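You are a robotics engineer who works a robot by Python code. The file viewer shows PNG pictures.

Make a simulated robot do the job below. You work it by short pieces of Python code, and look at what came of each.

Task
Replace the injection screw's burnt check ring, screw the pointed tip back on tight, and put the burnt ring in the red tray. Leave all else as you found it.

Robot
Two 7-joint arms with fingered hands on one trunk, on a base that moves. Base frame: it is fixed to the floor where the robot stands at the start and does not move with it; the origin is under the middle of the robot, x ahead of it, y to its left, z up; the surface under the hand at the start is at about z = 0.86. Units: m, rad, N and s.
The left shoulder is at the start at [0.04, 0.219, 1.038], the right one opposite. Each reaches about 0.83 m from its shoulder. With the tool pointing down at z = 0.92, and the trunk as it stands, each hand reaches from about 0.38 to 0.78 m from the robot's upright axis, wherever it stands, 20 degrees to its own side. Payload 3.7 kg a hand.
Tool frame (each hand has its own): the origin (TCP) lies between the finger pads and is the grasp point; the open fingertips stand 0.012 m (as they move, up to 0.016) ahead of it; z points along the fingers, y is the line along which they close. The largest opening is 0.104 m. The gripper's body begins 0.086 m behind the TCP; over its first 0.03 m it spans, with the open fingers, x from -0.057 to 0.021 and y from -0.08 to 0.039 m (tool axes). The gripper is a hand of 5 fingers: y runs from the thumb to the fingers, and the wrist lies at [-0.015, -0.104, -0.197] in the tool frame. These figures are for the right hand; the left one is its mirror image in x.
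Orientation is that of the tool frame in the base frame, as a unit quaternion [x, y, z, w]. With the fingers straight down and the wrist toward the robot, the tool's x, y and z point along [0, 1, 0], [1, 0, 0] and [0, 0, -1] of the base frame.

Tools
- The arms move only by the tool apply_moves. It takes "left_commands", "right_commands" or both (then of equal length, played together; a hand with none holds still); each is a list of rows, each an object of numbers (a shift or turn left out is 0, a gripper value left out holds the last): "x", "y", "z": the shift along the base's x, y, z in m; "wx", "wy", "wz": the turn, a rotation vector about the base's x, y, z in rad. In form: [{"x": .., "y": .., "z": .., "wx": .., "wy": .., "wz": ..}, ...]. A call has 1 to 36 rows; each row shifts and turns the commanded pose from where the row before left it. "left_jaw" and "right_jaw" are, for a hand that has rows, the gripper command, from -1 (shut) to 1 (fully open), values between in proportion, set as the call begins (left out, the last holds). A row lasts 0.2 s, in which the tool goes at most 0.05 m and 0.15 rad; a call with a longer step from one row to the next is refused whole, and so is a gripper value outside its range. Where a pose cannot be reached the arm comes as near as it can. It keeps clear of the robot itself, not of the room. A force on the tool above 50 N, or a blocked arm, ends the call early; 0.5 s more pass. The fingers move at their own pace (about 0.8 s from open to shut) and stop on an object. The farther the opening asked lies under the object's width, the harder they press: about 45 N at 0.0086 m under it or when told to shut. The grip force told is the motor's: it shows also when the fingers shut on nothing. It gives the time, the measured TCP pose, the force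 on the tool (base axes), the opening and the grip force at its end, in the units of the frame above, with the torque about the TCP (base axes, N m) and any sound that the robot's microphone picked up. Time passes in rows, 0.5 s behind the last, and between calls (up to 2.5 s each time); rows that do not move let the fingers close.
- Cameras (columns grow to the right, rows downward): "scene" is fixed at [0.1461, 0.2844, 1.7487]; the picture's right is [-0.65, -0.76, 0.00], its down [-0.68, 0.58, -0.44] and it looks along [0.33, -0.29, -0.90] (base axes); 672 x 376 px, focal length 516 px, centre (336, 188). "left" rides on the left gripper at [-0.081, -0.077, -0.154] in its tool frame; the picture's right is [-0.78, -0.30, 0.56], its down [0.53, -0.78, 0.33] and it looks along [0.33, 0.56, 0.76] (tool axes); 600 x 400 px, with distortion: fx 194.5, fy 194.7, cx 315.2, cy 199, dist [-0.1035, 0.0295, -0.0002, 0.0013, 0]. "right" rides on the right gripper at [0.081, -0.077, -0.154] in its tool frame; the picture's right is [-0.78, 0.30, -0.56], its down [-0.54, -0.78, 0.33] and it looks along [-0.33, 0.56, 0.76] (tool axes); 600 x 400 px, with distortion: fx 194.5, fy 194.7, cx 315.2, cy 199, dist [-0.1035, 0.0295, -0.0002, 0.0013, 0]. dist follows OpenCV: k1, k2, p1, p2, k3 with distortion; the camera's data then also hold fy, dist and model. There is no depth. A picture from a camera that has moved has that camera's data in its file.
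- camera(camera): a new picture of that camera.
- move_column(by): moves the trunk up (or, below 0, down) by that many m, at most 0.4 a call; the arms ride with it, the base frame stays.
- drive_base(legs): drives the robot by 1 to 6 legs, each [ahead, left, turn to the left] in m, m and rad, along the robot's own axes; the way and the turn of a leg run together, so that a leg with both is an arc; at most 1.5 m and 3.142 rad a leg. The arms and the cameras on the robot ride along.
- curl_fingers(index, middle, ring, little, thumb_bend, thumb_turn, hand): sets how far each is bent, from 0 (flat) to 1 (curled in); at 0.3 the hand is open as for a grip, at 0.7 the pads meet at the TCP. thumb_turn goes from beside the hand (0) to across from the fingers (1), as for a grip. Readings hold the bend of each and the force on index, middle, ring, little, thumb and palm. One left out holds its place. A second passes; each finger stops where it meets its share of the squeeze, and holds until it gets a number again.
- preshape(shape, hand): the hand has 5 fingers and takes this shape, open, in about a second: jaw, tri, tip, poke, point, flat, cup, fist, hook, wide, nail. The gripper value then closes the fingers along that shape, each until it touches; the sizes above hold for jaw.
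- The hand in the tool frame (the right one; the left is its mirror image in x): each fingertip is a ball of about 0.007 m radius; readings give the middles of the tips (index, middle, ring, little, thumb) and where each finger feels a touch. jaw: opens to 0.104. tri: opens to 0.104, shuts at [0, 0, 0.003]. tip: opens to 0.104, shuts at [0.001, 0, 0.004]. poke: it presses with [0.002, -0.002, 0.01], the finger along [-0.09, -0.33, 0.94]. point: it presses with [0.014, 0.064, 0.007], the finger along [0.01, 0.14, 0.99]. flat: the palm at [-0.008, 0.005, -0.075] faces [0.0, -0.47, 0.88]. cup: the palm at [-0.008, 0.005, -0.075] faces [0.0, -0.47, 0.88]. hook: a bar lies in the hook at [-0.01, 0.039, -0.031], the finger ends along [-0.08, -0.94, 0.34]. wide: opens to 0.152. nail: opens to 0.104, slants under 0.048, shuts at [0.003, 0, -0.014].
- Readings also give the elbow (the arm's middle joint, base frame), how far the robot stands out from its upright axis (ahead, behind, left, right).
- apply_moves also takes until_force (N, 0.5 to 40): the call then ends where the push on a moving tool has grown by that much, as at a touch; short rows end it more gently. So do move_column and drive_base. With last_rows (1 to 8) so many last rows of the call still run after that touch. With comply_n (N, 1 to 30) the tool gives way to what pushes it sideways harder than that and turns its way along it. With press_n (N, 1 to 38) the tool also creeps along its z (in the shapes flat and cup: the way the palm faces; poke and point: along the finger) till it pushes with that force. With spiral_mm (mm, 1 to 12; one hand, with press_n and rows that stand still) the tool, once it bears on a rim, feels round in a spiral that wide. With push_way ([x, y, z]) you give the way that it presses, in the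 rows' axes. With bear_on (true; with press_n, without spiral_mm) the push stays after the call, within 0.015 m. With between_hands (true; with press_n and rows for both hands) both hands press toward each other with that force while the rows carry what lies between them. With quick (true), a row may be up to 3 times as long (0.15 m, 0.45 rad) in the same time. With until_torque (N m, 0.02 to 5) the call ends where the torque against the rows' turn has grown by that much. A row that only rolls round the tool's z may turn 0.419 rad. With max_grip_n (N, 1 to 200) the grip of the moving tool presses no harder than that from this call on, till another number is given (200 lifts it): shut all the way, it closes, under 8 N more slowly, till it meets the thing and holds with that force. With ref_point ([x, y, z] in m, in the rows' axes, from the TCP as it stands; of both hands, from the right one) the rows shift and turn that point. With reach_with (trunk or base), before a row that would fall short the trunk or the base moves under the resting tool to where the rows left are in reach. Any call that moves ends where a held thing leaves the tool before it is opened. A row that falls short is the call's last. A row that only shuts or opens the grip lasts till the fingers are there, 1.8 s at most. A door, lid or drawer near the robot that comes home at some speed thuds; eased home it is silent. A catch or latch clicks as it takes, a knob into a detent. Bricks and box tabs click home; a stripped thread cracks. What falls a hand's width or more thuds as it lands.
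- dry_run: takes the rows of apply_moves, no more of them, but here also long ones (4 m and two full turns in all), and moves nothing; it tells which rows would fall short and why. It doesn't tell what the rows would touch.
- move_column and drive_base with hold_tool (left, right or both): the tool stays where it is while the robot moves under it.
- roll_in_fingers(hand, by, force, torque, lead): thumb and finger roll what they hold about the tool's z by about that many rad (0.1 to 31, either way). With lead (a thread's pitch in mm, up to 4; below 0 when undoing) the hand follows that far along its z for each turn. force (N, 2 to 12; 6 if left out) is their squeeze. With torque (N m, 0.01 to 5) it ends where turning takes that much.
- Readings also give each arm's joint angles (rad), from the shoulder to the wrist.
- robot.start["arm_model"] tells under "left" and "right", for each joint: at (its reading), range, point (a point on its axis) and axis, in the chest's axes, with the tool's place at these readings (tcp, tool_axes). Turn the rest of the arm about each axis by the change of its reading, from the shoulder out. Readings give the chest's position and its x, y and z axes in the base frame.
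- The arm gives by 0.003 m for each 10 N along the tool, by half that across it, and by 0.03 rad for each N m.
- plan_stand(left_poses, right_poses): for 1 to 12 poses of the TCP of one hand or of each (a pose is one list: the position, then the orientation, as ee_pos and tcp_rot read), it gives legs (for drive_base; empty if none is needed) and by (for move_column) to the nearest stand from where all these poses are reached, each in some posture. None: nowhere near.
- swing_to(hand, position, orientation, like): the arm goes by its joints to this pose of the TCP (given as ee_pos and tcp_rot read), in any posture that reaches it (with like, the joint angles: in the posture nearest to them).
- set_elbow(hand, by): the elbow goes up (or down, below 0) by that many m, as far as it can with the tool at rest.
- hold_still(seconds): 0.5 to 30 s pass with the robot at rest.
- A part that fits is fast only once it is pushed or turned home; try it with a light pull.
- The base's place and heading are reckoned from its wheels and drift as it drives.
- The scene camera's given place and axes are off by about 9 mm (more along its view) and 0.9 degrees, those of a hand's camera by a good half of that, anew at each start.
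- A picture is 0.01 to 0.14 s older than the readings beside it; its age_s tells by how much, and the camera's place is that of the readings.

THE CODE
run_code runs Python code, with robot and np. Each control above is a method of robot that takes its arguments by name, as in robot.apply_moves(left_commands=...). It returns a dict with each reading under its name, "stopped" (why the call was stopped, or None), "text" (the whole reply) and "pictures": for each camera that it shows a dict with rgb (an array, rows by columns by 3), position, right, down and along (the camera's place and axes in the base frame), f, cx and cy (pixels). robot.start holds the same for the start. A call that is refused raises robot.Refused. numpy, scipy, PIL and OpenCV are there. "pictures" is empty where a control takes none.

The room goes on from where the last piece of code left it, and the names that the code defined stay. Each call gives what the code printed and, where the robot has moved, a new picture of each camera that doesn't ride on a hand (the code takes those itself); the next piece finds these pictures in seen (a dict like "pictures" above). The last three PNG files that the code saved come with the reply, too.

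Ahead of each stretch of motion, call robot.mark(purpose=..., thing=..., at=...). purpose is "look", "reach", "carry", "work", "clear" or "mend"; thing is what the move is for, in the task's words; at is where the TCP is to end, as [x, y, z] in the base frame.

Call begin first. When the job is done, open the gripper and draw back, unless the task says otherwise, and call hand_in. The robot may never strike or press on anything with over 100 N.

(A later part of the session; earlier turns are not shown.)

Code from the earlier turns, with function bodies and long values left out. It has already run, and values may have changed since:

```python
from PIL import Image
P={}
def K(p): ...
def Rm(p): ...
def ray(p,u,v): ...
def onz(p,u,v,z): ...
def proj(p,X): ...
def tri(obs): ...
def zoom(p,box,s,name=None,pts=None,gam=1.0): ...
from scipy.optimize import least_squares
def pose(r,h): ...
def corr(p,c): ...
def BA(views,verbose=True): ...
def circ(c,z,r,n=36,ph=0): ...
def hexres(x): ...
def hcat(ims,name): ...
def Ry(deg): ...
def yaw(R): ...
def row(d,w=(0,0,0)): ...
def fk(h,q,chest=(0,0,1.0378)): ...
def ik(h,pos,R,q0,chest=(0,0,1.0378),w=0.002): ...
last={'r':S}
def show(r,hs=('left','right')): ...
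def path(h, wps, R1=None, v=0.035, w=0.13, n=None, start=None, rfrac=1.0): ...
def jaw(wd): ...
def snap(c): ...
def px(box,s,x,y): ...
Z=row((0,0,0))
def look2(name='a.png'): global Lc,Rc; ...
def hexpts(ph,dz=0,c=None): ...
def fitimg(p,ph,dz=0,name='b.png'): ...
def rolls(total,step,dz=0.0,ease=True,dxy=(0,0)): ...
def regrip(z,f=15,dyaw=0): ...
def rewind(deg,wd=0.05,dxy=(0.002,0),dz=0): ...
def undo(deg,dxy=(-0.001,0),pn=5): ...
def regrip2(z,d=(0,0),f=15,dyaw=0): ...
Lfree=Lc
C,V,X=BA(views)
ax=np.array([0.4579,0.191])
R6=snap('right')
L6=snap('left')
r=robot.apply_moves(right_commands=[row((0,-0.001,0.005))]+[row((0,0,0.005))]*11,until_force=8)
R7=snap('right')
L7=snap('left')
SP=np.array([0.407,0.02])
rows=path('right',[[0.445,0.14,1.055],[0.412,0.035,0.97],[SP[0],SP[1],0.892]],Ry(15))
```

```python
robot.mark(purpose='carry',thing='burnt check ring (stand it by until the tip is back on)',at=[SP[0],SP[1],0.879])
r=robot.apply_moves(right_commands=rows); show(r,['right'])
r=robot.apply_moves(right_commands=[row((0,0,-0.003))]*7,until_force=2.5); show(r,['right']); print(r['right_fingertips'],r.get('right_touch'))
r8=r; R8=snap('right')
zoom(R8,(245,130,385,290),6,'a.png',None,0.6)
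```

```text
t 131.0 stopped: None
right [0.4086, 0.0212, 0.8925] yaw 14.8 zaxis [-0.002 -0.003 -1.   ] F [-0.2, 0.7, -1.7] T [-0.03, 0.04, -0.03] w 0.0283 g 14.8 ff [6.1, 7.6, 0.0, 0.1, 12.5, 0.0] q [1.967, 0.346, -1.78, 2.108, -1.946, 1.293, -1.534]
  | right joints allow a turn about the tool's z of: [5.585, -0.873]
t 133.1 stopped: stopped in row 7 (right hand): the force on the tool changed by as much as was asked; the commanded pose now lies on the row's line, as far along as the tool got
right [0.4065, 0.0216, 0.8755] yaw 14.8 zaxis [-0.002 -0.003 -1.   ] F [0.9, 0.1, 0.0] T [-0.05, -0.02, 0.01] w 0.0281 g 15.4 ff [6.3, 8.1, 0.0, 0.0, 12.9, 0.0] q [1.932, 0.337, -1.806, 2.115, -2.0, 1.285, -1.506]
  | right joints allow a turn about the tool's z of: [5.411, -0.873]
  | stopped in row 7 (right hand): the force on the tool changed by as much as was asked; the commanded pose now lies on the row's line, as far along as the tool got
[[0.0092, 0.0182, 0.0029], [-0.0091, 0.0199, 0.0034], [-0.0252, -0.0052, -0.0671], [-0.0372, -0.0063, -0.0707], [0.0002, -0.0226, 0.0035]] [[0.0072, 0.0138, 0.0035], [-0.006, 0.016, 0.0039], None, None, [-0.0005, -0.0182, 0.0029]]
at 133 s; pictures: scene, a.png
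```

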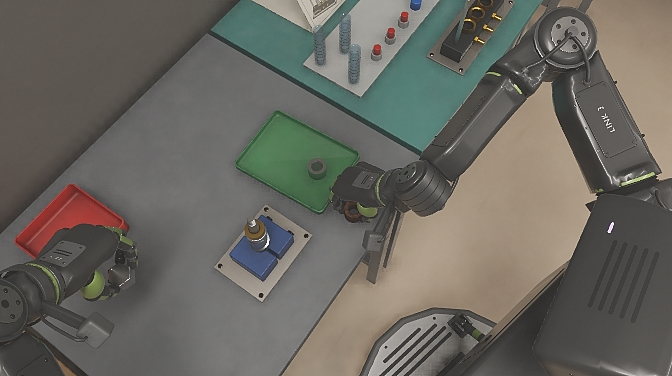

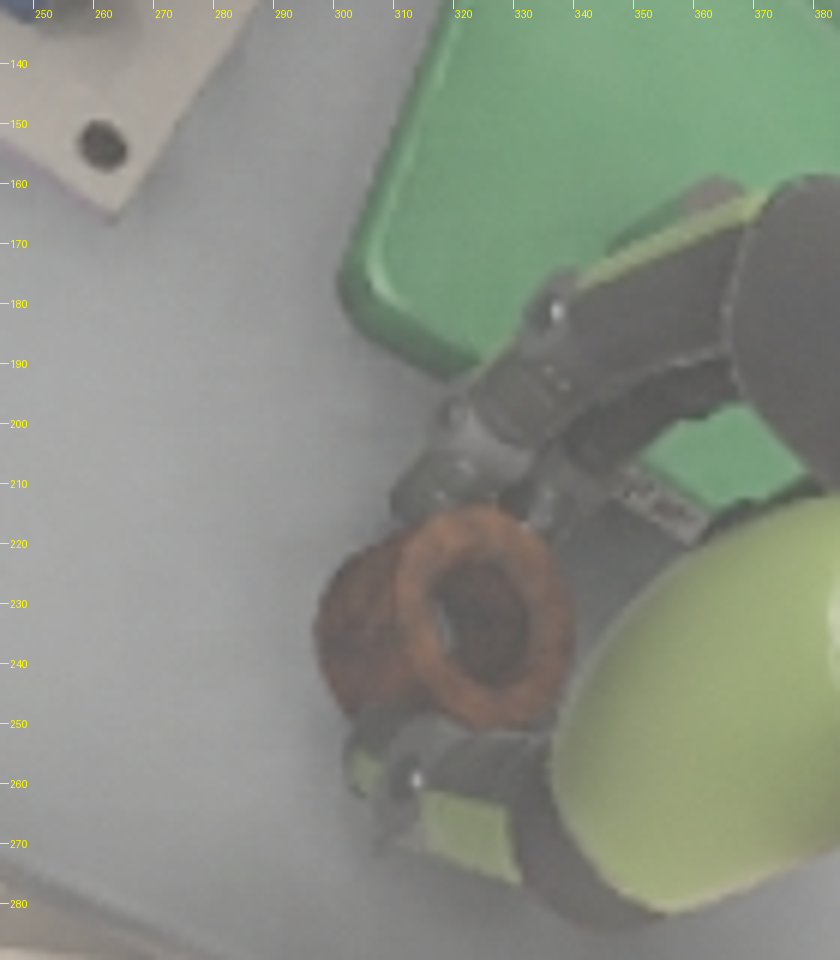

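```python
rg=X['ring'].copy()
robot.mark(purpose='reach',thing='new check ring',at=[rg[0],rg[1],0.881])
t,R=pose(last['r'],'right')
rows=[Z,Z]+path('right',[t+[0,0,0.03],[0.44,0.02,0.935],[0.50,0.018,0.932],[rg[0],rg[1],0.915]],Ry(20),v=0.025)
r=robot.apply_moves(right_commands=rows,right_jaw=jaw(0.056)); show(r,['right'])
r9=r; R9=snap('right'); S9=snap('scene')
qr=corr(R9,C['right'])
pts=np.r_[circ(rg,rg[2],.017,30),circ(rg,rg[2]-.025,.017,30)]
zoom(R9,(265,185,355,285),10,'a.png',proj(qr,pts),0.6)
Image.fromarray(R9['rgb']).resize((1200,800),Image.BICUBIC).save('b.png')
```

```text
t 136.7 stopped: None
right [0.5167, 0.0177, 0.9139] yaw 20.0 zaxis [-0.     0.003 -1.   ] F [0.6, -0.1, 0.0] T [0.01, 0.02, 0.0] w 0.0547 g 0.0 ff [0.0, 0.0, 0.0, 0.0, 0.1, 0.1] q [1.897, 0.363, -1.751, 1.714, -1.852, 1.129, -2.021]
  | right joints allow a turn about the tool's z of: [2.094, -0.524]
at 137 s; pictures: scene, a.png, b.png
```

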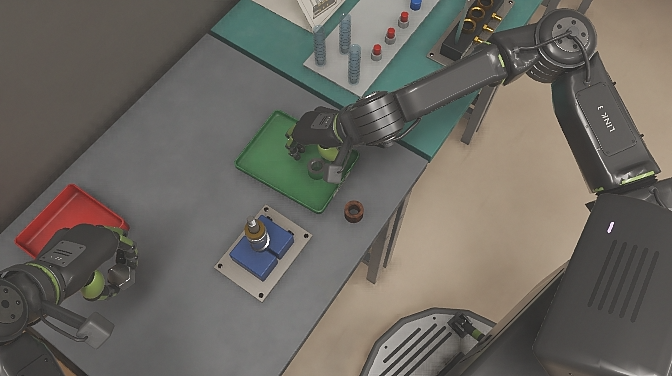

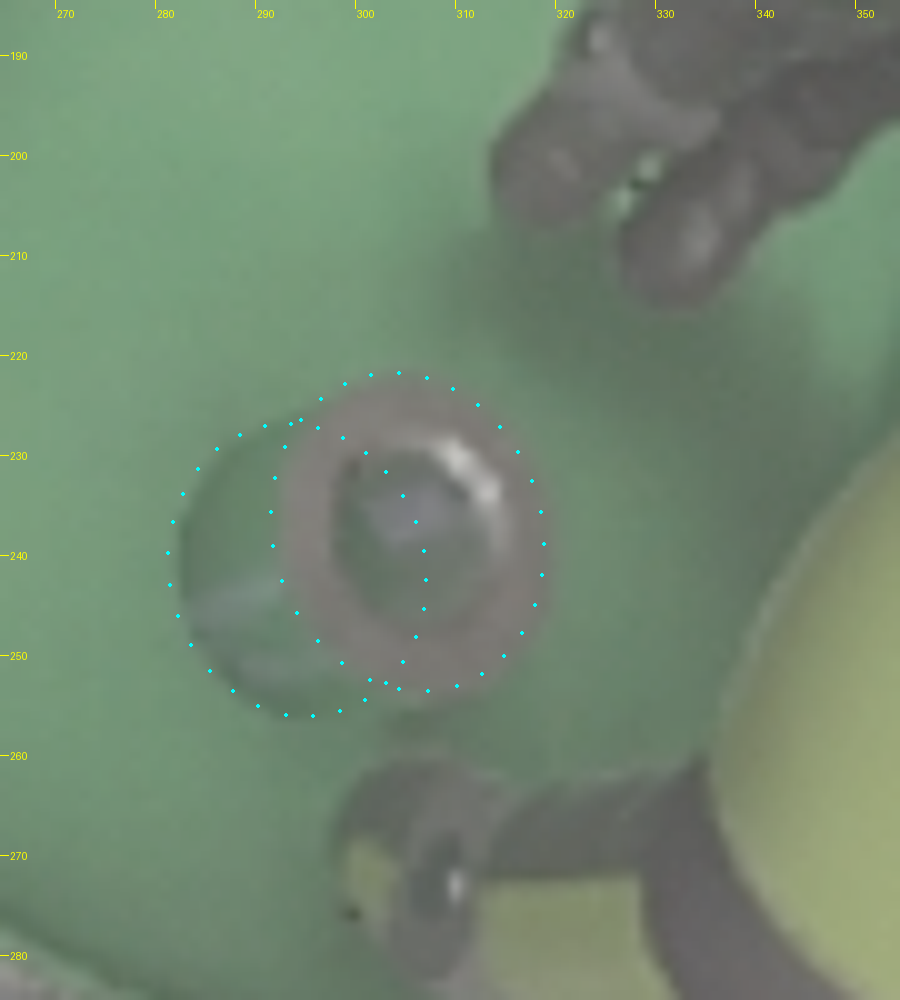

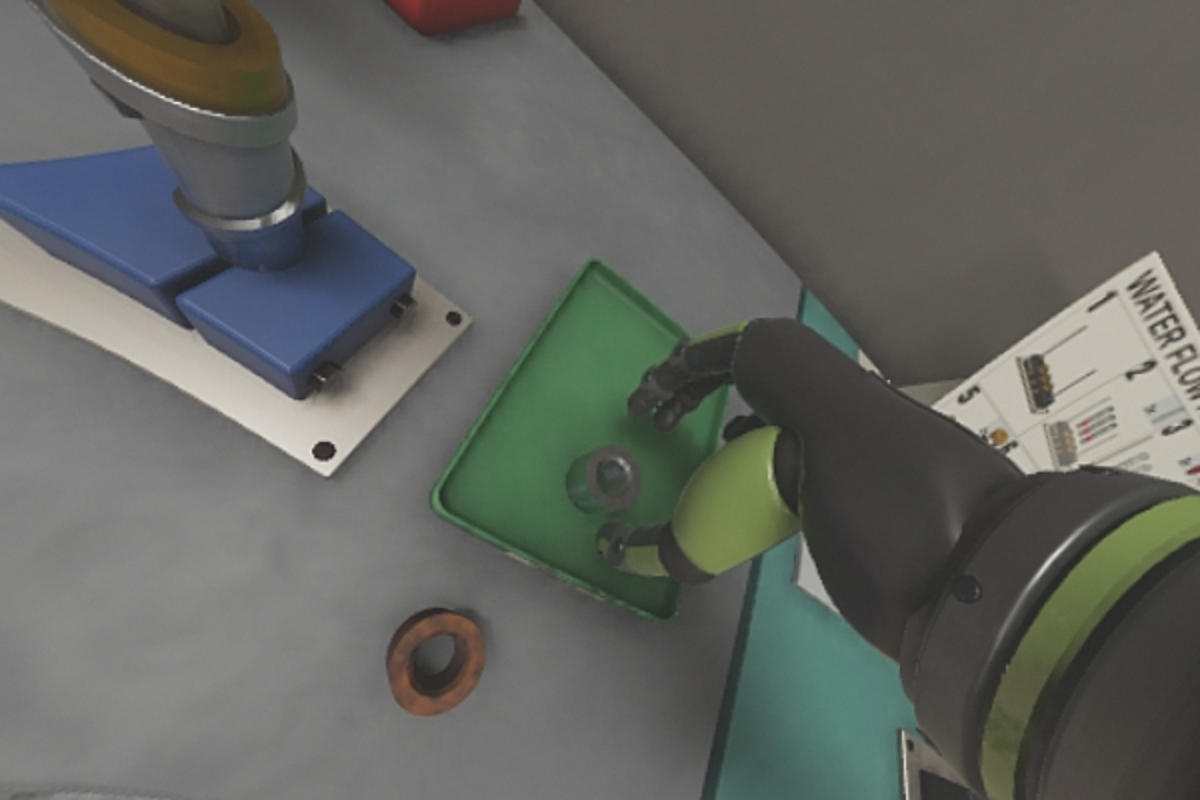

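```python
hcat([zoom(R9,(185,295,250,365),10,None,None,0.6),zoom(R9,(275,210,330,265),12,None,None,0.6)],'a.png')
hcat([zoom(S9,(338,196,370,228),20,None,None,0.6),zoom(P['scene'],(301,152,333,184),20,None,None,0.6)],'b.png')
zoom(R9,(0,0,170,140),6,'c.png',None,0.6)
```

```text
at 137 s; pictures: a.png, b.png, c.png
```

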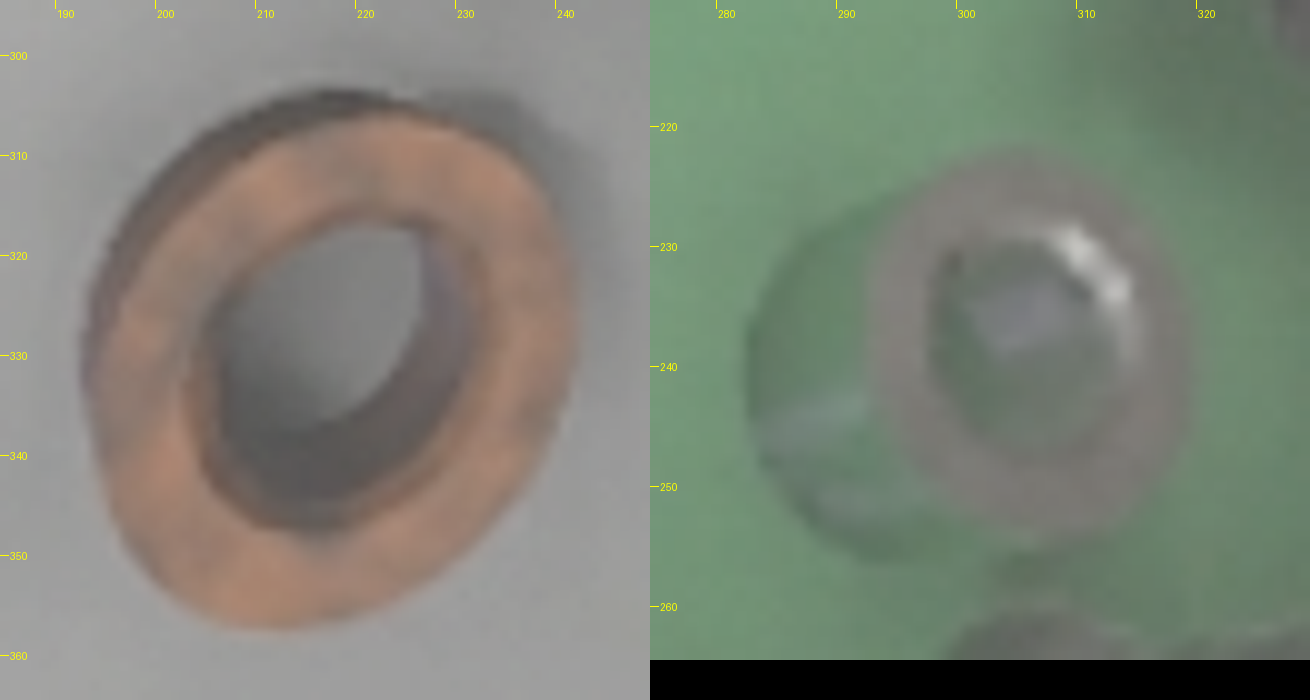

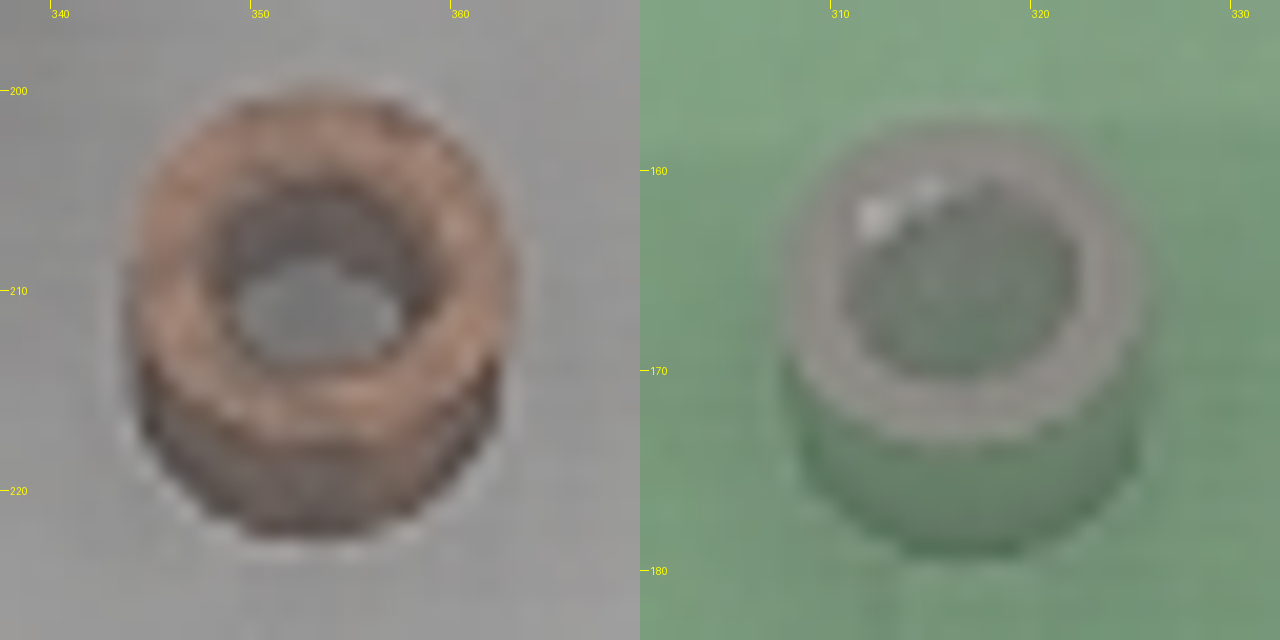

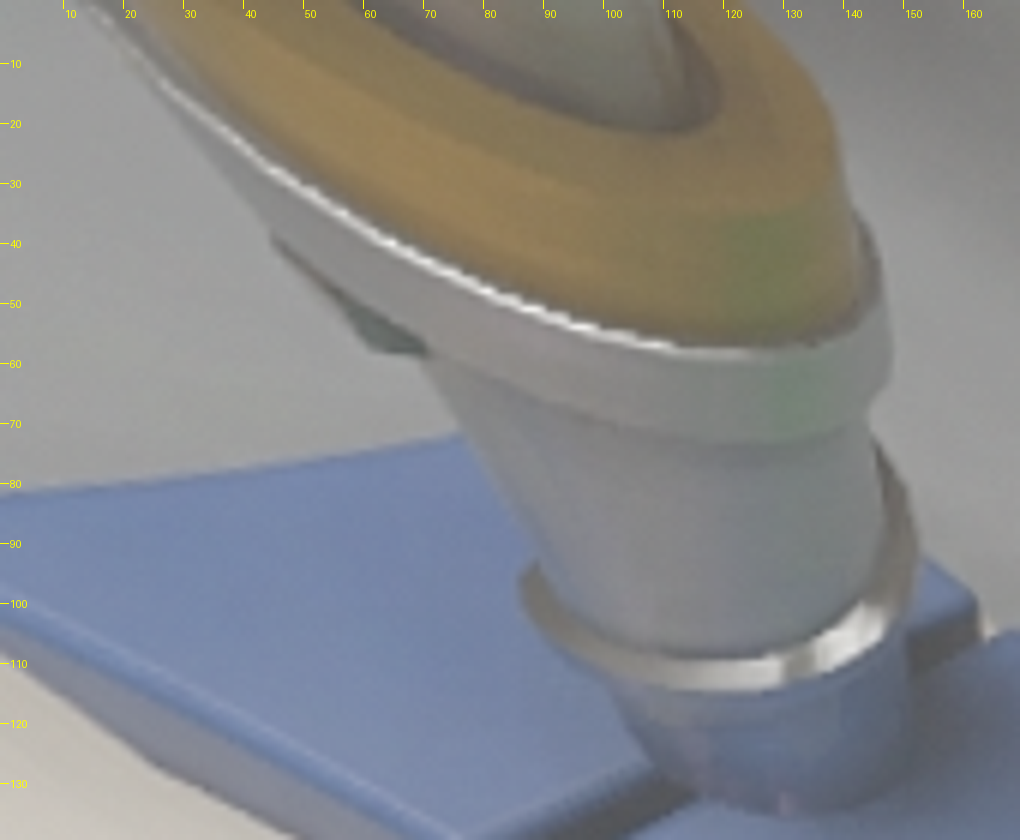

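```python
c=onz(qr,305.9,238.0,0.889); print(c)
rows=path('right',[[c[0],c[1],0.8815]],Ry(20),v=0.015)
r=robot.apply_moves(right_commands=rows); show(r,['right'])
r=robot.apply_moves(right_commands=[Z],right_jaw=-1,max_grip_n=15); show(r,['right']); print(r['right_fingertips'],r.get('right_touch'))
R10=snap('right')
hcat([zoom(R10,(280,195,355,270),9,None,None,0.6),zoom(R8,(280,195,355,270),9,None,None,0.6)],'a.png')
```

```text
[0.5173 0.0165 0.889 ]
t 137.9 stopped: None
right [0.519, 0.0158, 0.8813] yaw 20.0 zaxis [ 0.003 -0.002 -1.   ] F [-0.3, 0.3, -0.6] T [-0.01, -0.01, 0.03] w 0.0547 g 0.0 ff [0.0, 0.1, 0.1, 0.1, 0.1, 0.0] q [1.845, 0.36, -1.787, 1.731, -1.934, 1.098, -1.974]
  | right joints allow a turn about the tool's z of: [2.094, -0.524]
t 139.8 stopped: None
right [0.519, 0.0157, 0.8813] yaw 20.0 zaxis [ 0.003 -0.002 -1.   ] F [0.8, -0.4, 0.2] T [-0.02, -0.01, -0.02] w 0.0281 g 14.8 ff [6.8, 6.5, 0.1, 0.1, 13.3, 0.0] q [1.845, 0.36, -1.787, 1.731, -1.934, 1.098, -1.972]
  | right joints allow a turn about the tool's z of: [2.094, -0.524]
[[0.009, 0.0202, 0.004], [-0.0096, 0.0195, 0.0029], [-0.0249, -0.0072, -0.06], [-0.0356, -0.007, -0.0661], [-0.0001, -0.023, 0.0031]] [[0.0089, 0.0149, 0.0047], [-0.0072, 0.0153, 0.0029], None, None, [0.0008, -0.0178, 0.0028]]
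at 140 s; pictures: scene, a.png
```

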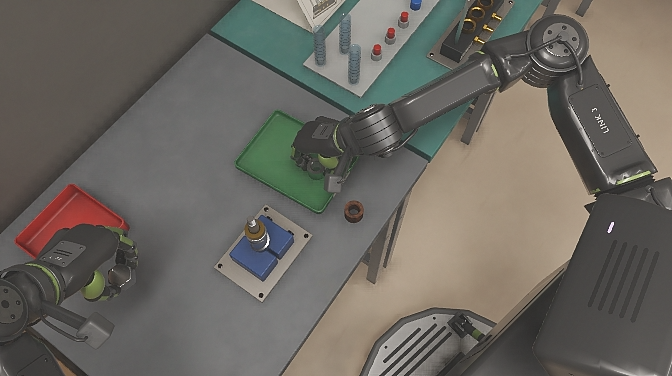

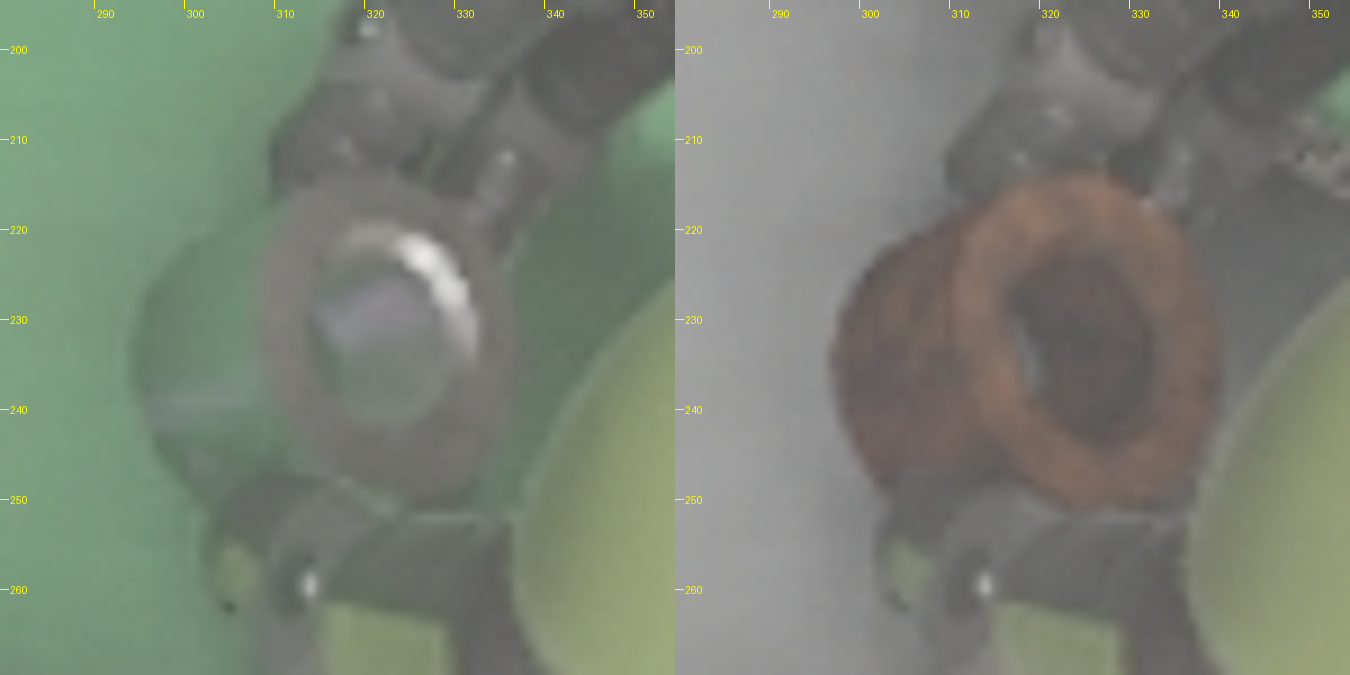

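```python
robot.mark(purpose='carry',thing='new check ring',at=[ax[0],ax[1],0.997])
t,R=pose(last['r'],'right')
rows=path('right',[t+[0,0,0.04],[0.50,0.06,1.02],[0.472,0.145,1.062],[0.4585,0.1915,1.05]],Ry(30),v=0.035)
d=robot.dry_run(right_commands=rows); print(d['text']); assert 'every row' in d['text']
r=robot.apply_moves(right_commands=rows); show(r,['right']); print(r['right_fingertips'],r.get('right_touch'))
r11=r; R11=snap('right'); L11=snap('left')
hcat([zoom(R11,(255,195,350,275),8,None,None,0.6),zoom(L11,(345,55,425,145),8,None,None,0.6)],'a.png')
```

```text
every row is in reach
right fingertips at the last pose, as now bent (base frame): [[0.471, 0.209, 1.046], [0.479, 0.193, 1.047], [0.464, 0.166, 1.11], [0.47, 0.156, 1.116], [0.438, 0.18, 1.047]]
t 143.2 stopped: None
right [0.4588, 0.1916, 1.0506] yaw 30.0 zaxis [-0.002 -0.003 -1.   ] F [0.3, -0.3, -1.5] T [0.01, -0.02, -0.03] w 0.0269 g 15.2 ff [7.0, 6.5, 0.0, 0.0, 13.3, 0.0] q [2.105, -0.127, -1.541, 1.237, -1.562, 1.292, -2.217]
  | right joints allow a turn about the tool's z of: [0.524, -0.524]
[[0.0101, 0.0204, 0.0042], [-0.0092, 0.0188, 0.0043], [-0.0252, -0.0057, -0.0647], [-0.0368, -0.0059, -0.0709], [-0.0001, -0.023, 0.0031]] [[0.0086, 0.0147, 0.0038], [-0.0068, 0.0151, 0.0039], None, None, [0.0016, -0.0182, 0.0027]]
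at 143 s; pictures: scene, a.png
```

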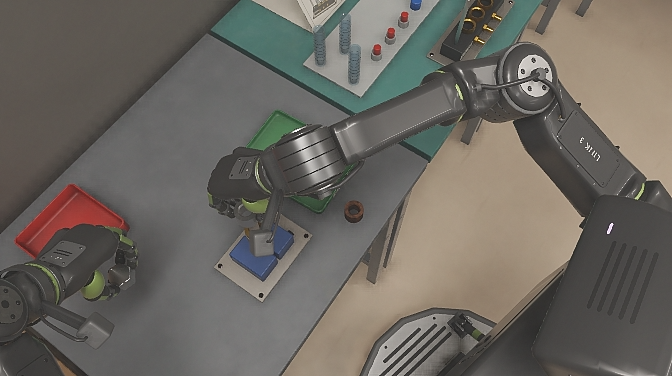

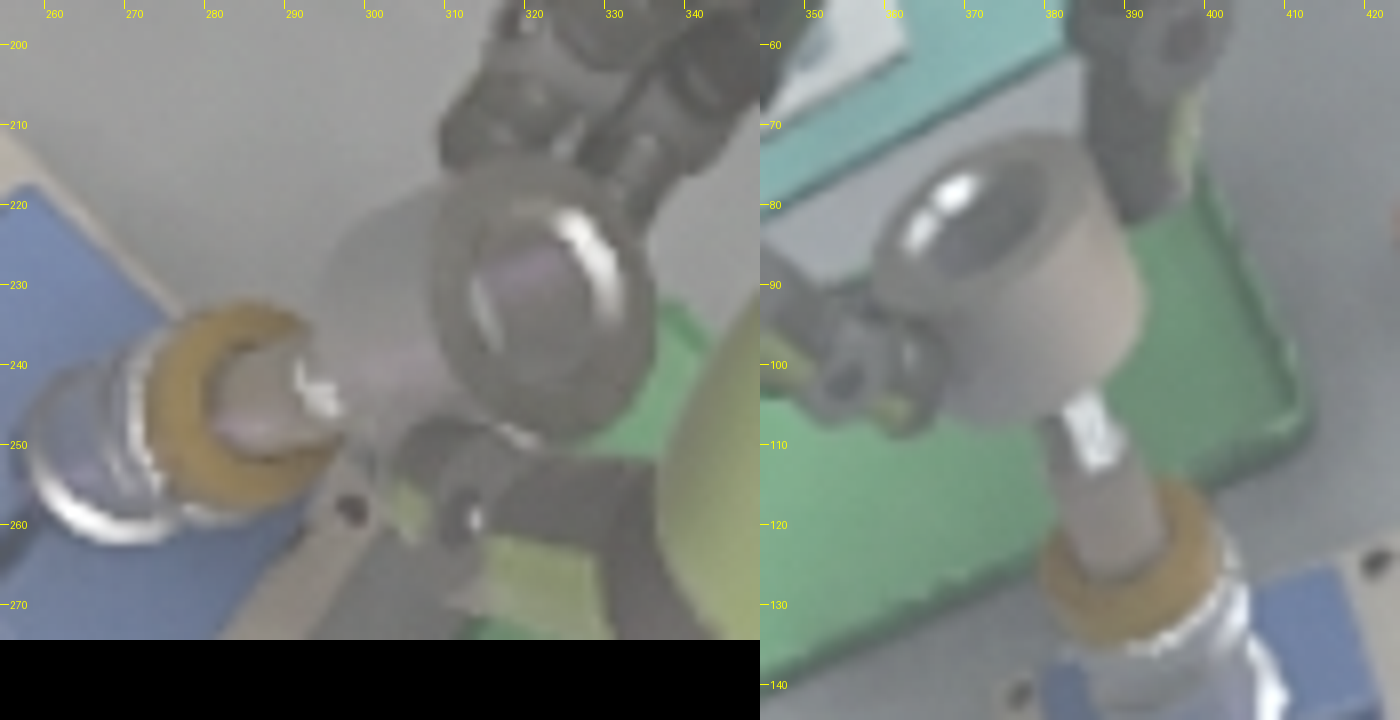

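```python
a,_=tri([(corr(R11,C['right']),322.4,231.8),(corr(L11,C['left']+V[5]),372,82.3)]); print(a,_)
b_,_=tri([(corr(R7,C['right']),325.2,232),(corr(L7,C['left']+V[5]),372,79)]); print(b_,_)
pts=np.r_[circ(a,a[2],.017,30),circ(a,a[2]-.025,.017,30),circ(ax,0.977,.016,30),circ(ax,1.0,.008,16)]
hcat([zoom(R11,(255,195,350,275),8,None,proj(corr(R11,C['right']),pts),0.6),zoom(L11,(345,55,425,145),8,None,proj(corr(L11,C['left']+V[5]),pts),0.6)],'a.png')
```

```text
[0.458  0.1917 1.0554] [0.0011, 0.0011]
[0.459  0.1892 1.0588] [0.0002, 0.0002]
at 143 s; pictures: a.png
```

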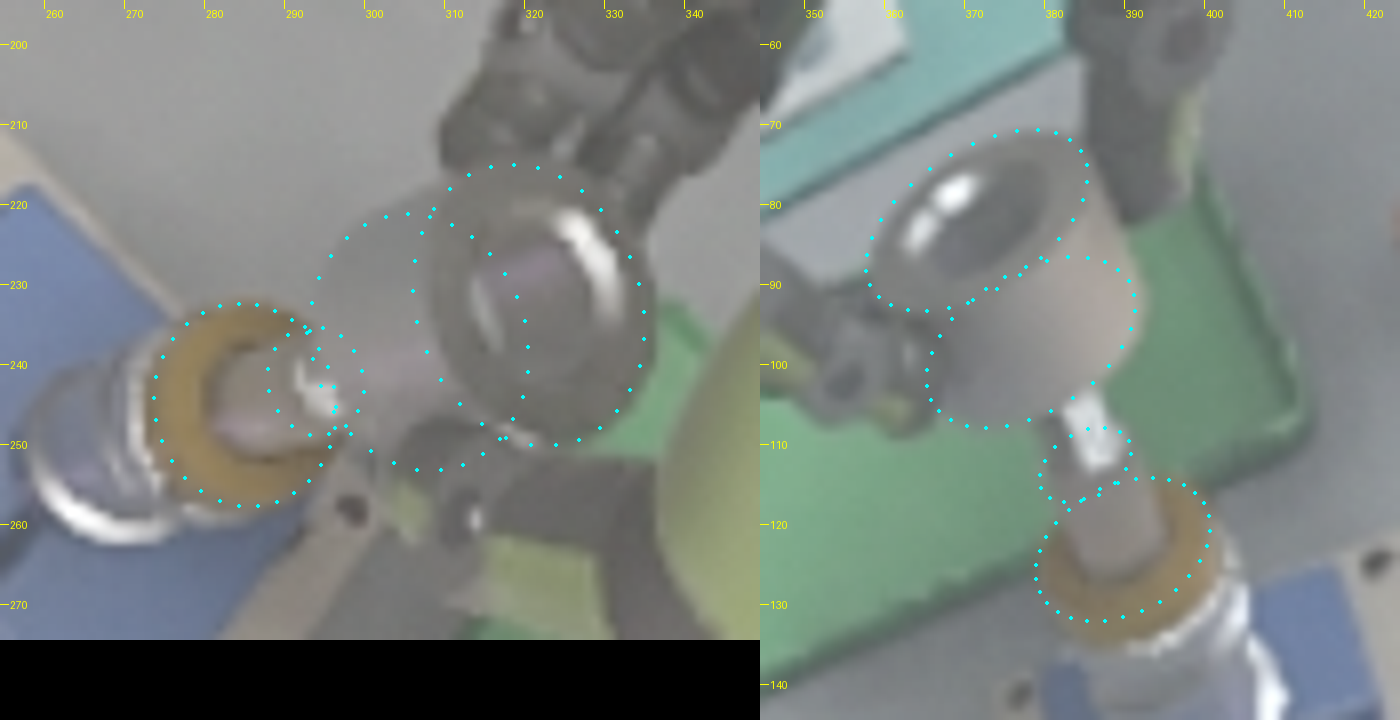

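```python
rows=[row((-0.0003,-0.0008,-0.005))]+[row((0,0,-0.005))]*9+[row((0,0,-0.003))]*3
r=robot.apply_moves(right_commands=rows,until_force=4); show(r,['right']); print(r['right_fingertips'],r.get('right_touch'))
R12=snap('right'); L12=snap('left')
hcat([zoom(R12,(265,185,355,275),8,None,None,0.6),zoom(L12,(345,70,435,160),8,None,None,0.6)],'a.png')
```

```text
t 146.5 stopped: stopped in row 13 (right hand): the force on the tool changed by as much as was asked; the commanded pose now lies on the row's line, as far along as the tool got
right [0.4569, 0.1892, 0.9956] yaw 30.0 zaxis [-0.002 -0.003 -1.   ] F [0.2, -0.4, -0.5] T [0.03, 0.0, 0.02] w 0.0274 g 15.1 ff [7.0, 7.6, 0.0, 0.0, 13.8, 0.0] q [2.042, -0.103, -1.623, 1.36, -1.637, 1.206, -2.11]
  | right joints allow a turn about the tool's z of: [0.698, -0.524]
  | stopped in row 13 (right hand): the force on the tool changed by as much as was asked; the commanded pose now lies on the row's line, as far along as the tool got
[[0.0094, 0.02, 0.0041], [-0.0074, 0.0188, 0.003], [-0.0252, -0.0057, -0.0647], [-0.0368, -0.0059, -0.0709], [-0.0001, -0.023, 0.0031]] [[0.0093, 0.0151, 0.0037], [-0.0073, 0.0147, 0.0028], None, None, [0.001, -0.0182, 0.0032]]
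at 146 s; pictures: scene, a.png
```

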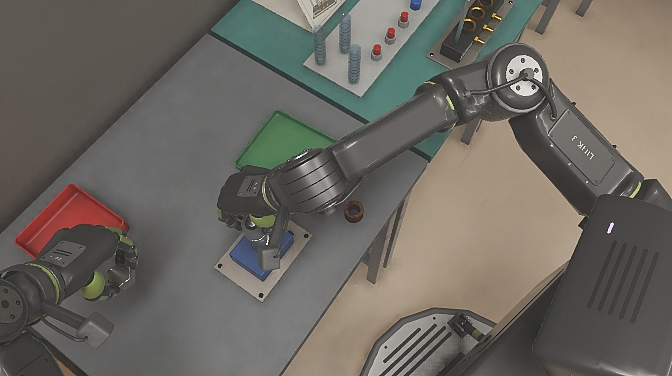

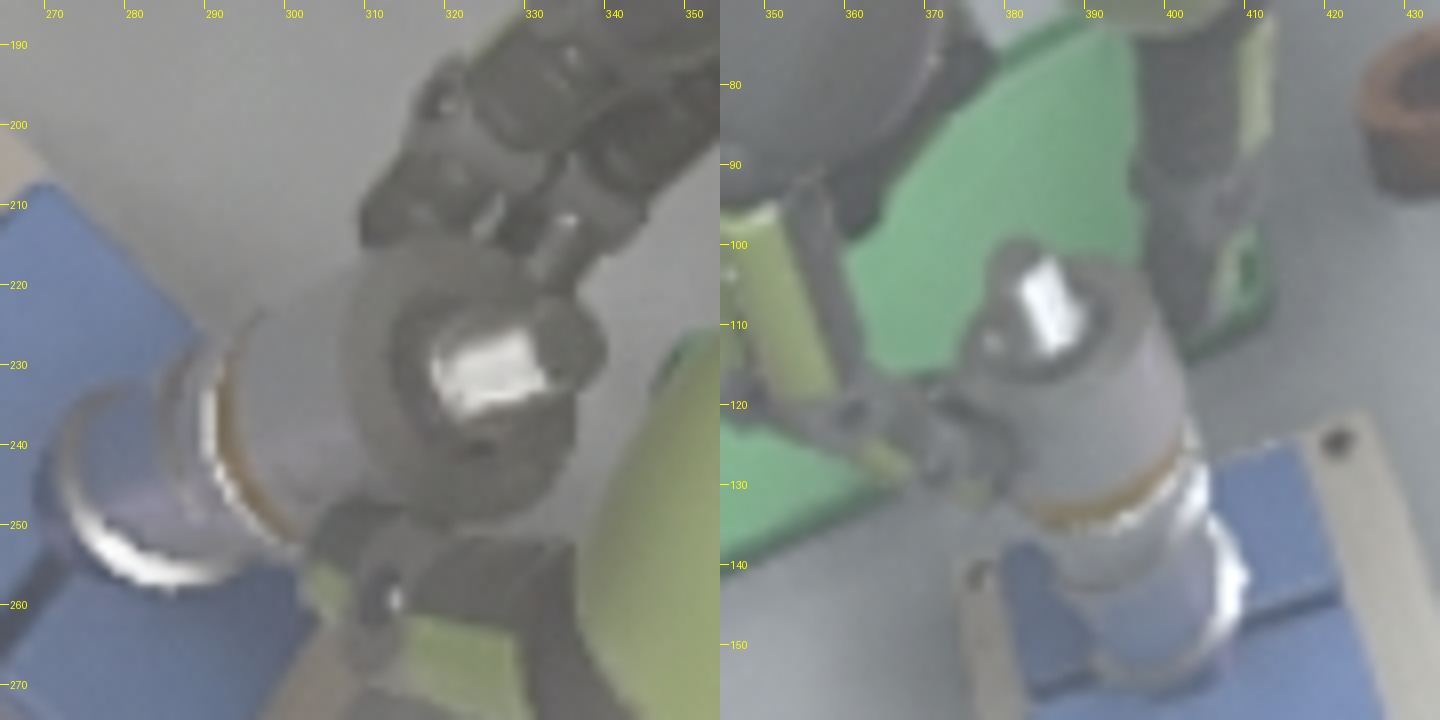

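```python
t,R=pose(last['r'],'right')
RP=[0.43,-0.16,1.10]
rrows=[Z,Z]+path('right',[t+[0,0,0.045],[0.452,0.14,1.075],RP],Ry(30),v=0.04)
lrows=path('left',[[0.472,0.28,1.08],[0.458,0.205,1.07],[0.4566,0.1912,1.048]],Ry(58),w=0.145)
lag=7
n=max(len(rrows),lag+len(lrows)); RR=rrows+[Z]*(n-len(rrows)); LR=[Z]*lag+lrows+[Z]*(n-lag-len(lrows))
print(len(rrows),len(lrows),n)
d=robot.dry_run(left_commands=LR,right_commands=RR); print(d['text'])
tl,Rl=pose(last['r'],'left'); tr,Rr=pose(last['r'],'right')
for a,b in zip(LR,RR):
    tl=tl+[a['x'],a['y'],a['z']]; tr=tr+[b['x'],b['y'],b['z']]; print(np.round(tl[1]-tr[1],3),end=' ')
```

```text
15 18 25
every row is in reach
left fingertips at the last pose, as now bent (base frame): [[0.473, 0.201, 1.045], [0.458, 0.212, 1.046], [0.433, 0.201, 1.115], [0.422, 0.206, 1.119], [0.445, 0.173, 1.046]]
right fingertips at the last pose, as now bent (base frame): [[0.443, -0.141, 1.096], [0.451, -0.156, 1.097], [0.439, -0.183, 1.165], [0.444, -0.194, 1.171], [0.411, -0.17, 1.097]]
0.191 0.191 0.191 0.191 0.205 0.241 0.274 0.306 0.336 0.366 0.394 0.418 0.438 0.451 0.455 0.441 0.426 0.41 0.395 0.381 0.371 0.363 0.358 0.354 0.351
at 146 s; pictures: scene
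```

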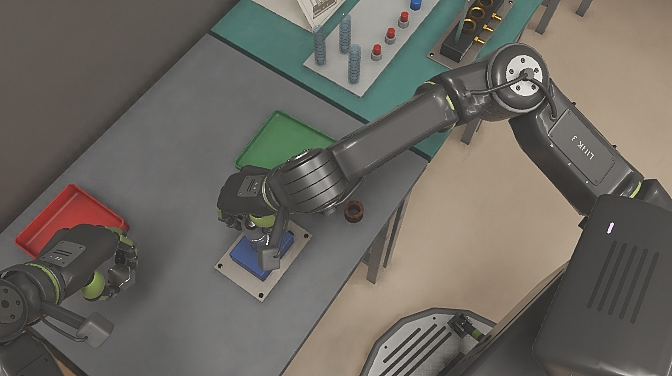

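```python
robot.mark(purpose='carry',thing='pointed tip (the right hand lets go of the new ring and draws back)',at=[0.4566,0.1912,1.033])
r=robot.apply_moves(left_commands=LR,right_commands=RR,right_jaw=jaw(0.056)); show(r); print(r['left_fingertips'],r.get('left_touch'))
r13=r; L13=snap('left'); R13=snap('right')
hcat([zoom(Lfree,(285,210,370,275),8,None,None,0.6),zoom(L13,(285,210,370,275),8,None,None,0.6)],'a.png')
qr=corr(R13,C['right']); uv=proj(qr,[ax[0],ax[1],1.02])[0]; print(uv)
u,v=uv.astype(int); zoom(R13,(u-50,max(v-50,0),u+50,v+60),9,'b.png',proj(qr,[[ax[0],ax[1],z] for z in (1.0,1.02,1.032,1.052,1.08)]),0.6)
```

```text
t 153.4 stopped: None
left [0.4564, 0.1909, 1.0479] yaw 58.0 zaxis [-0.001  0.004 -1.   ] F [0.3, -0.9, -0.9] T [-0.03, -0.03, 0.01] w 0.0243 g 14.9 ff [9.0, 6.2, 0.0, 0.0, 13.1, 0.1] q [2.431, 0.515, -2.004, 1.775, 1.719, -1.81, 2.028]
right [0.4304, -0.1602, 1.1006] yaw 30.3 zaxis [ 0.002  0.003 -1.   ] F [0.6, 0.0, -0.4] T [-0.05, -0.02, 0.03] w 0.0556 g 0.0 ff [0.0, 0.0, 0.1, 0.0, 0.0, 0.1] q [2.142, 0.888, -1.408, 1.857, -1.358, 1.463, -2.604]
  | left joints allow a turn about the tool's z of: [3.491, -1.222]
  | right joints allow a turn about the tool's z of: [2.443, -0.349]
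[[-0.009, 0.0186, 0.0035], [0.009, 0.0186, 0.0033], [0.0249, -0.0047, -0.0658], [0.0369, -0.005, -0.0705], [-0.0007, -0.0201, 0.0026]] [[-0.008, 0.0142, 0.0041], [0.0052, 0.0165, 0.0026], None, None, [-0.0016, -0.0146, 0.0026]]
[176.998   31.9995]
at 153 s; pictures: scene, a.png, b.png
```

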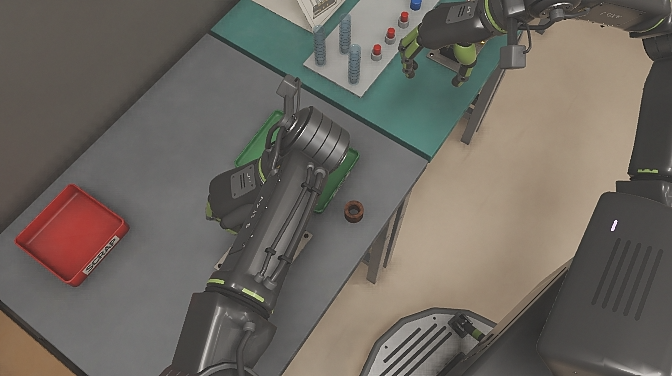

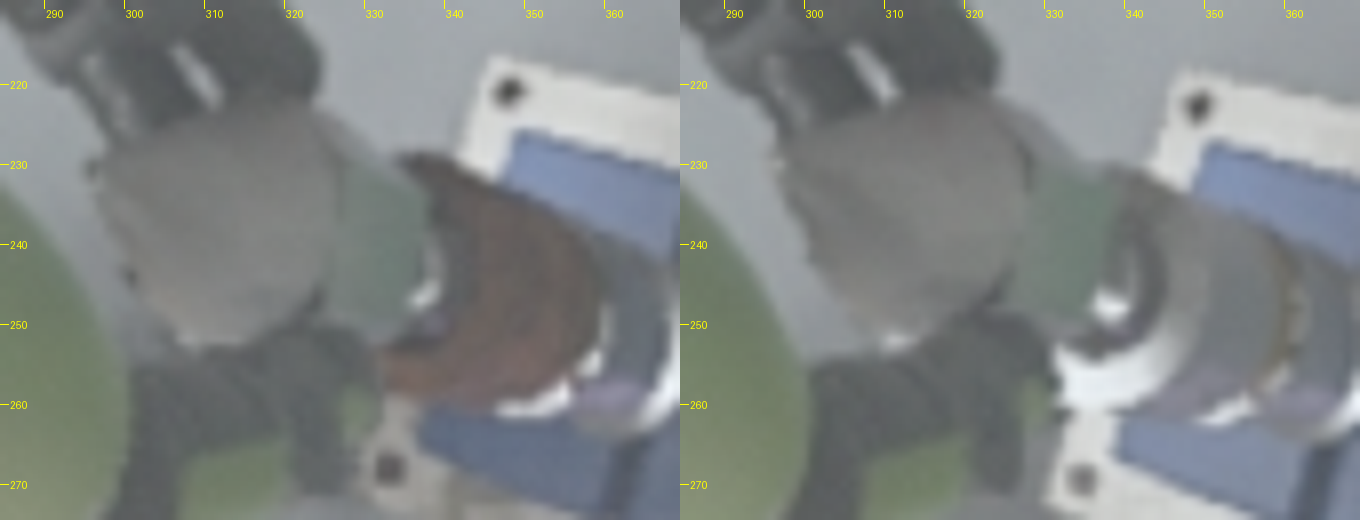

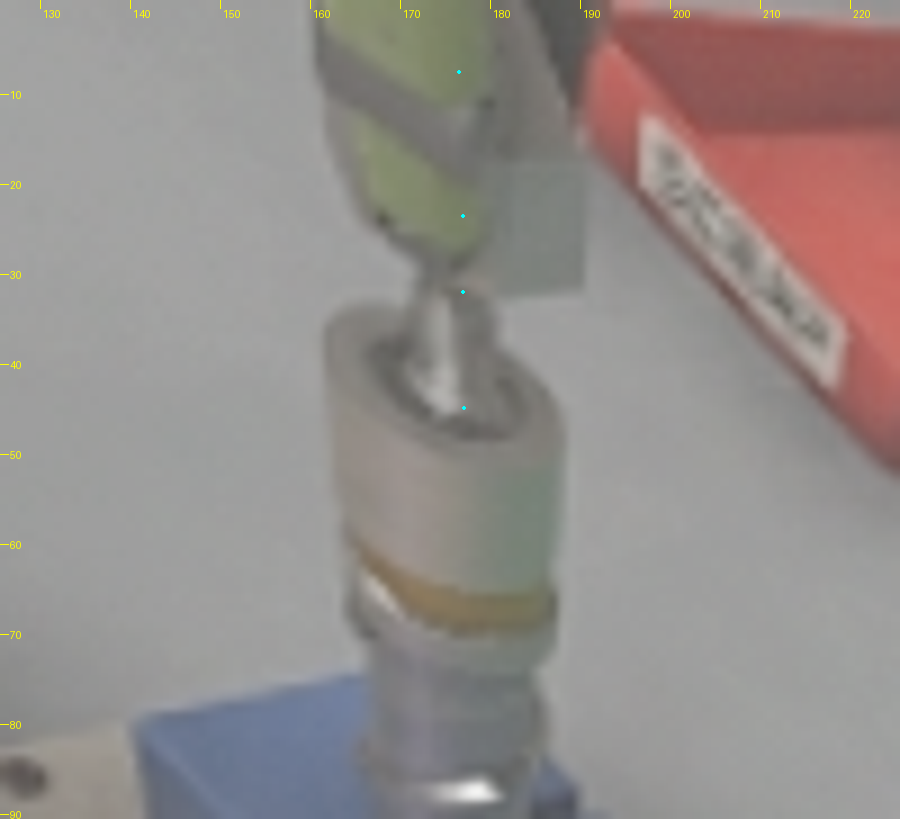

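```python
def hexfull(c,zb_,ph):
    return np.r_[circ(c,zb_+.020,.017,6,np.radians(ph)),circ(c,zb_,.017,6,np.radians(ph)),[[c[0],c[1],zb_+.0475]]]
ql=corr(L13,C['left'])
ims=[zoom(L13,(288,212,368,272),15,'a.png',proj(ql,np.r_[hexfull(ax,1.0325,28),circ(ax,1.001,.017,30),circ(ax,1.02,.005,12)]),0.55)]
ql0=corr(Lfree,C['left'])
zoom(Lfree,(288,212,368,272),15,'b.png',proj(ql0,np.r_[hexfull(ax,1.0278,24),circ(ax,1.002,.017,30)]),0.55)
```

```text
at 153 s; pictures: a.png, b.png
```

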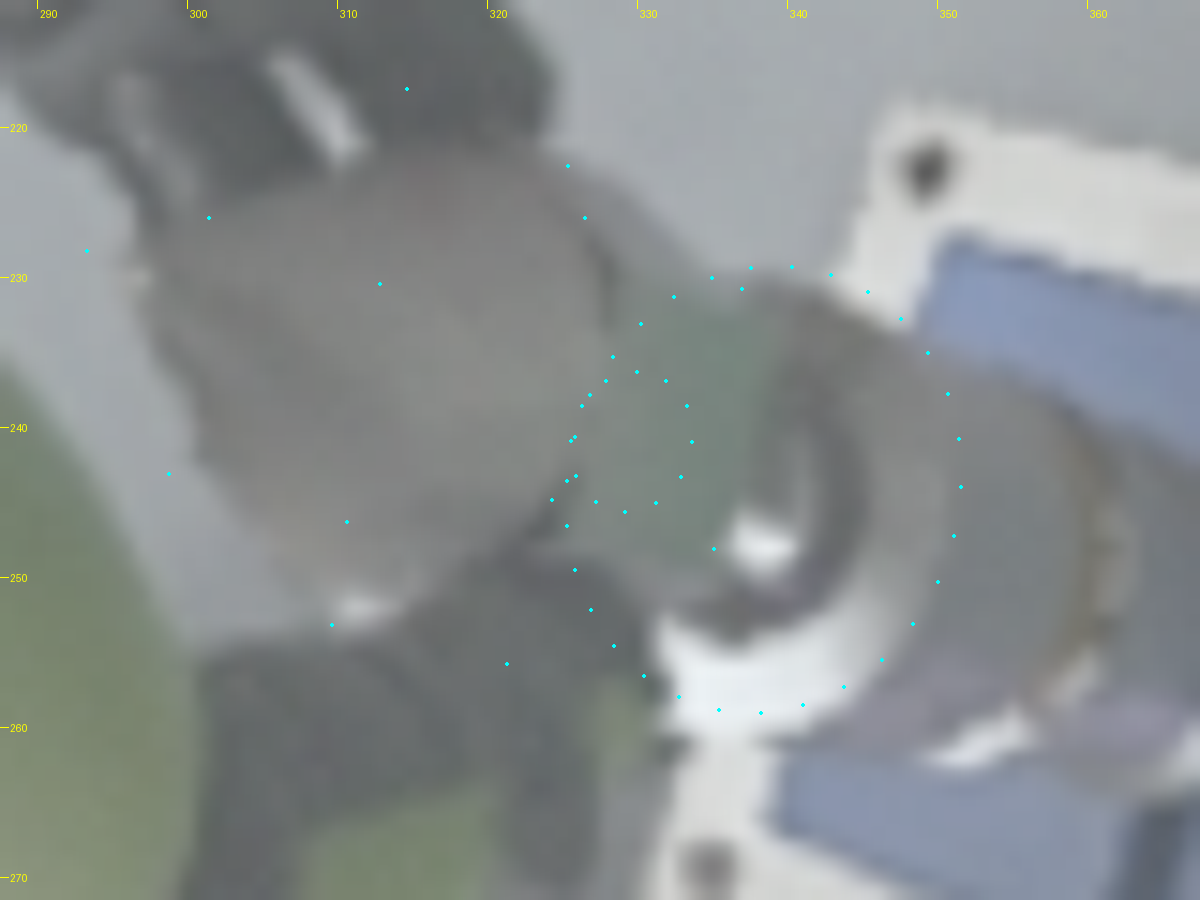

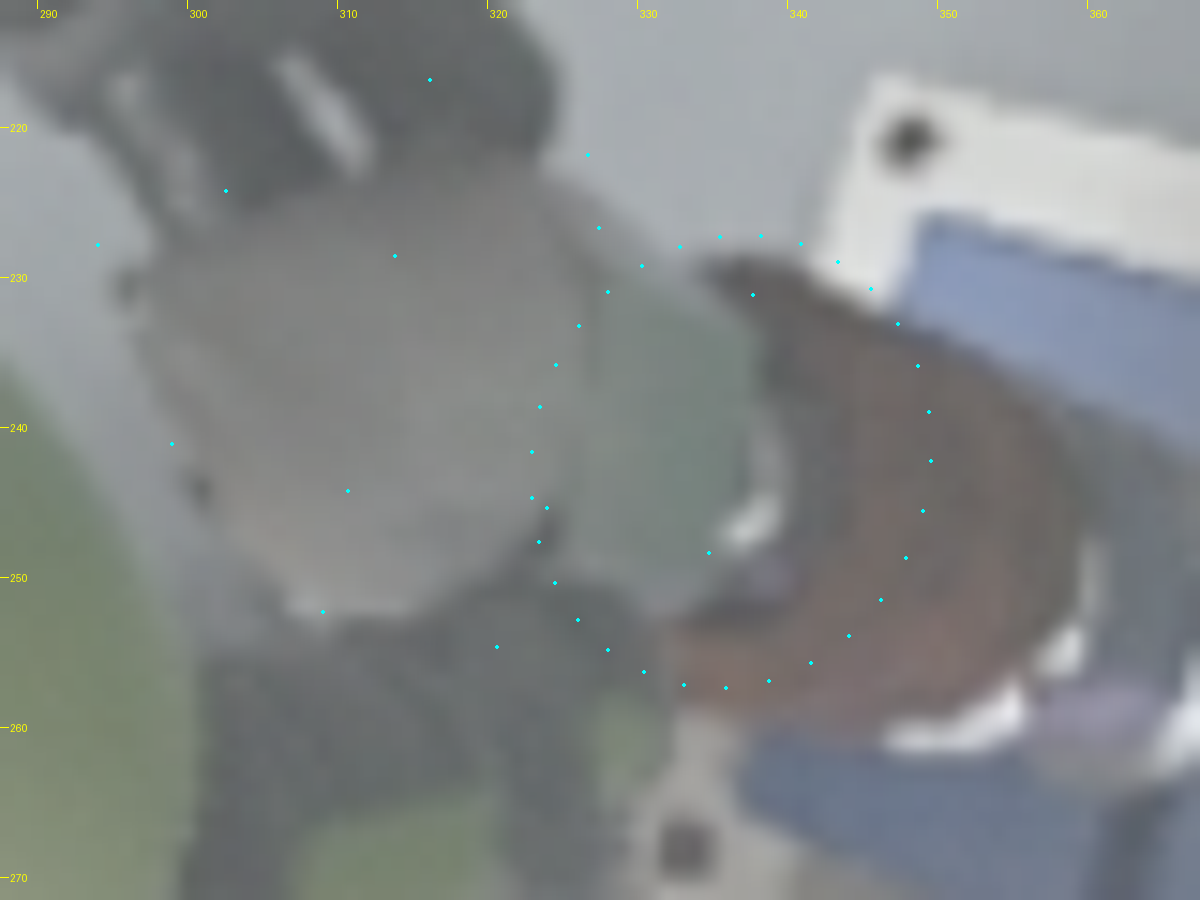

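```python
qr=corr(R13,C['right'])
offR=np.array([175,40.8])-proj(qr,[ax[0],ax[1],1.002])[0]; offL=np.array([0,1.0]); print(offR)
obsh=[(ql,offL,(339.3,231.5),0),(ql,offL,(336,249.3),0),(ql,offL,(328.3,227.5),1),(ql,offL,(325.3,246),1),(ql,offL,(311.5,253),1),(ql,offL,(296.5,230),2),(qr,offR,(190.4,32),0),(qr,offR,(190.6,17.3),1)]
def f(x):
    Hh=hexfull(x[:2],x[2],x[3]); r=[]
    for q,o,uv,k in obsh:
        pp=proj(q,Hh[[slice(6,12),slice(0,6),slice(12,13)][k]])+o-uv; r+=list(pp[np.argmin((pp**2).sum(1))])
    return r
s=least_squares(f,[ax[0],ax[1],1.0325,28],x_scale=[1e-3,1e-3,1e-3,3]); print(s.x,np.round(s.fun,1))
zoom(R13,(150,0,205,75),14,'b.png',proj(qr,np.r_[hexfull(s.x[:2],s.x[2],s.x[3]),circ(ax,1.002,.017,30),circ(ax,1.02,.005,12)])+offR,0.6)
```

```text
[-2.0214 -2.866 ]
[ 0.4591  0.192   1.0278 23.7468] [ 0.1  0.8  0.6 -0.1  1.2  0.3  0.9  0.  -0.1 -0.   0.4 -1.3 -1.5 -1.5 -0.9 -0.9]
at 153 s; pictures: b.png
```

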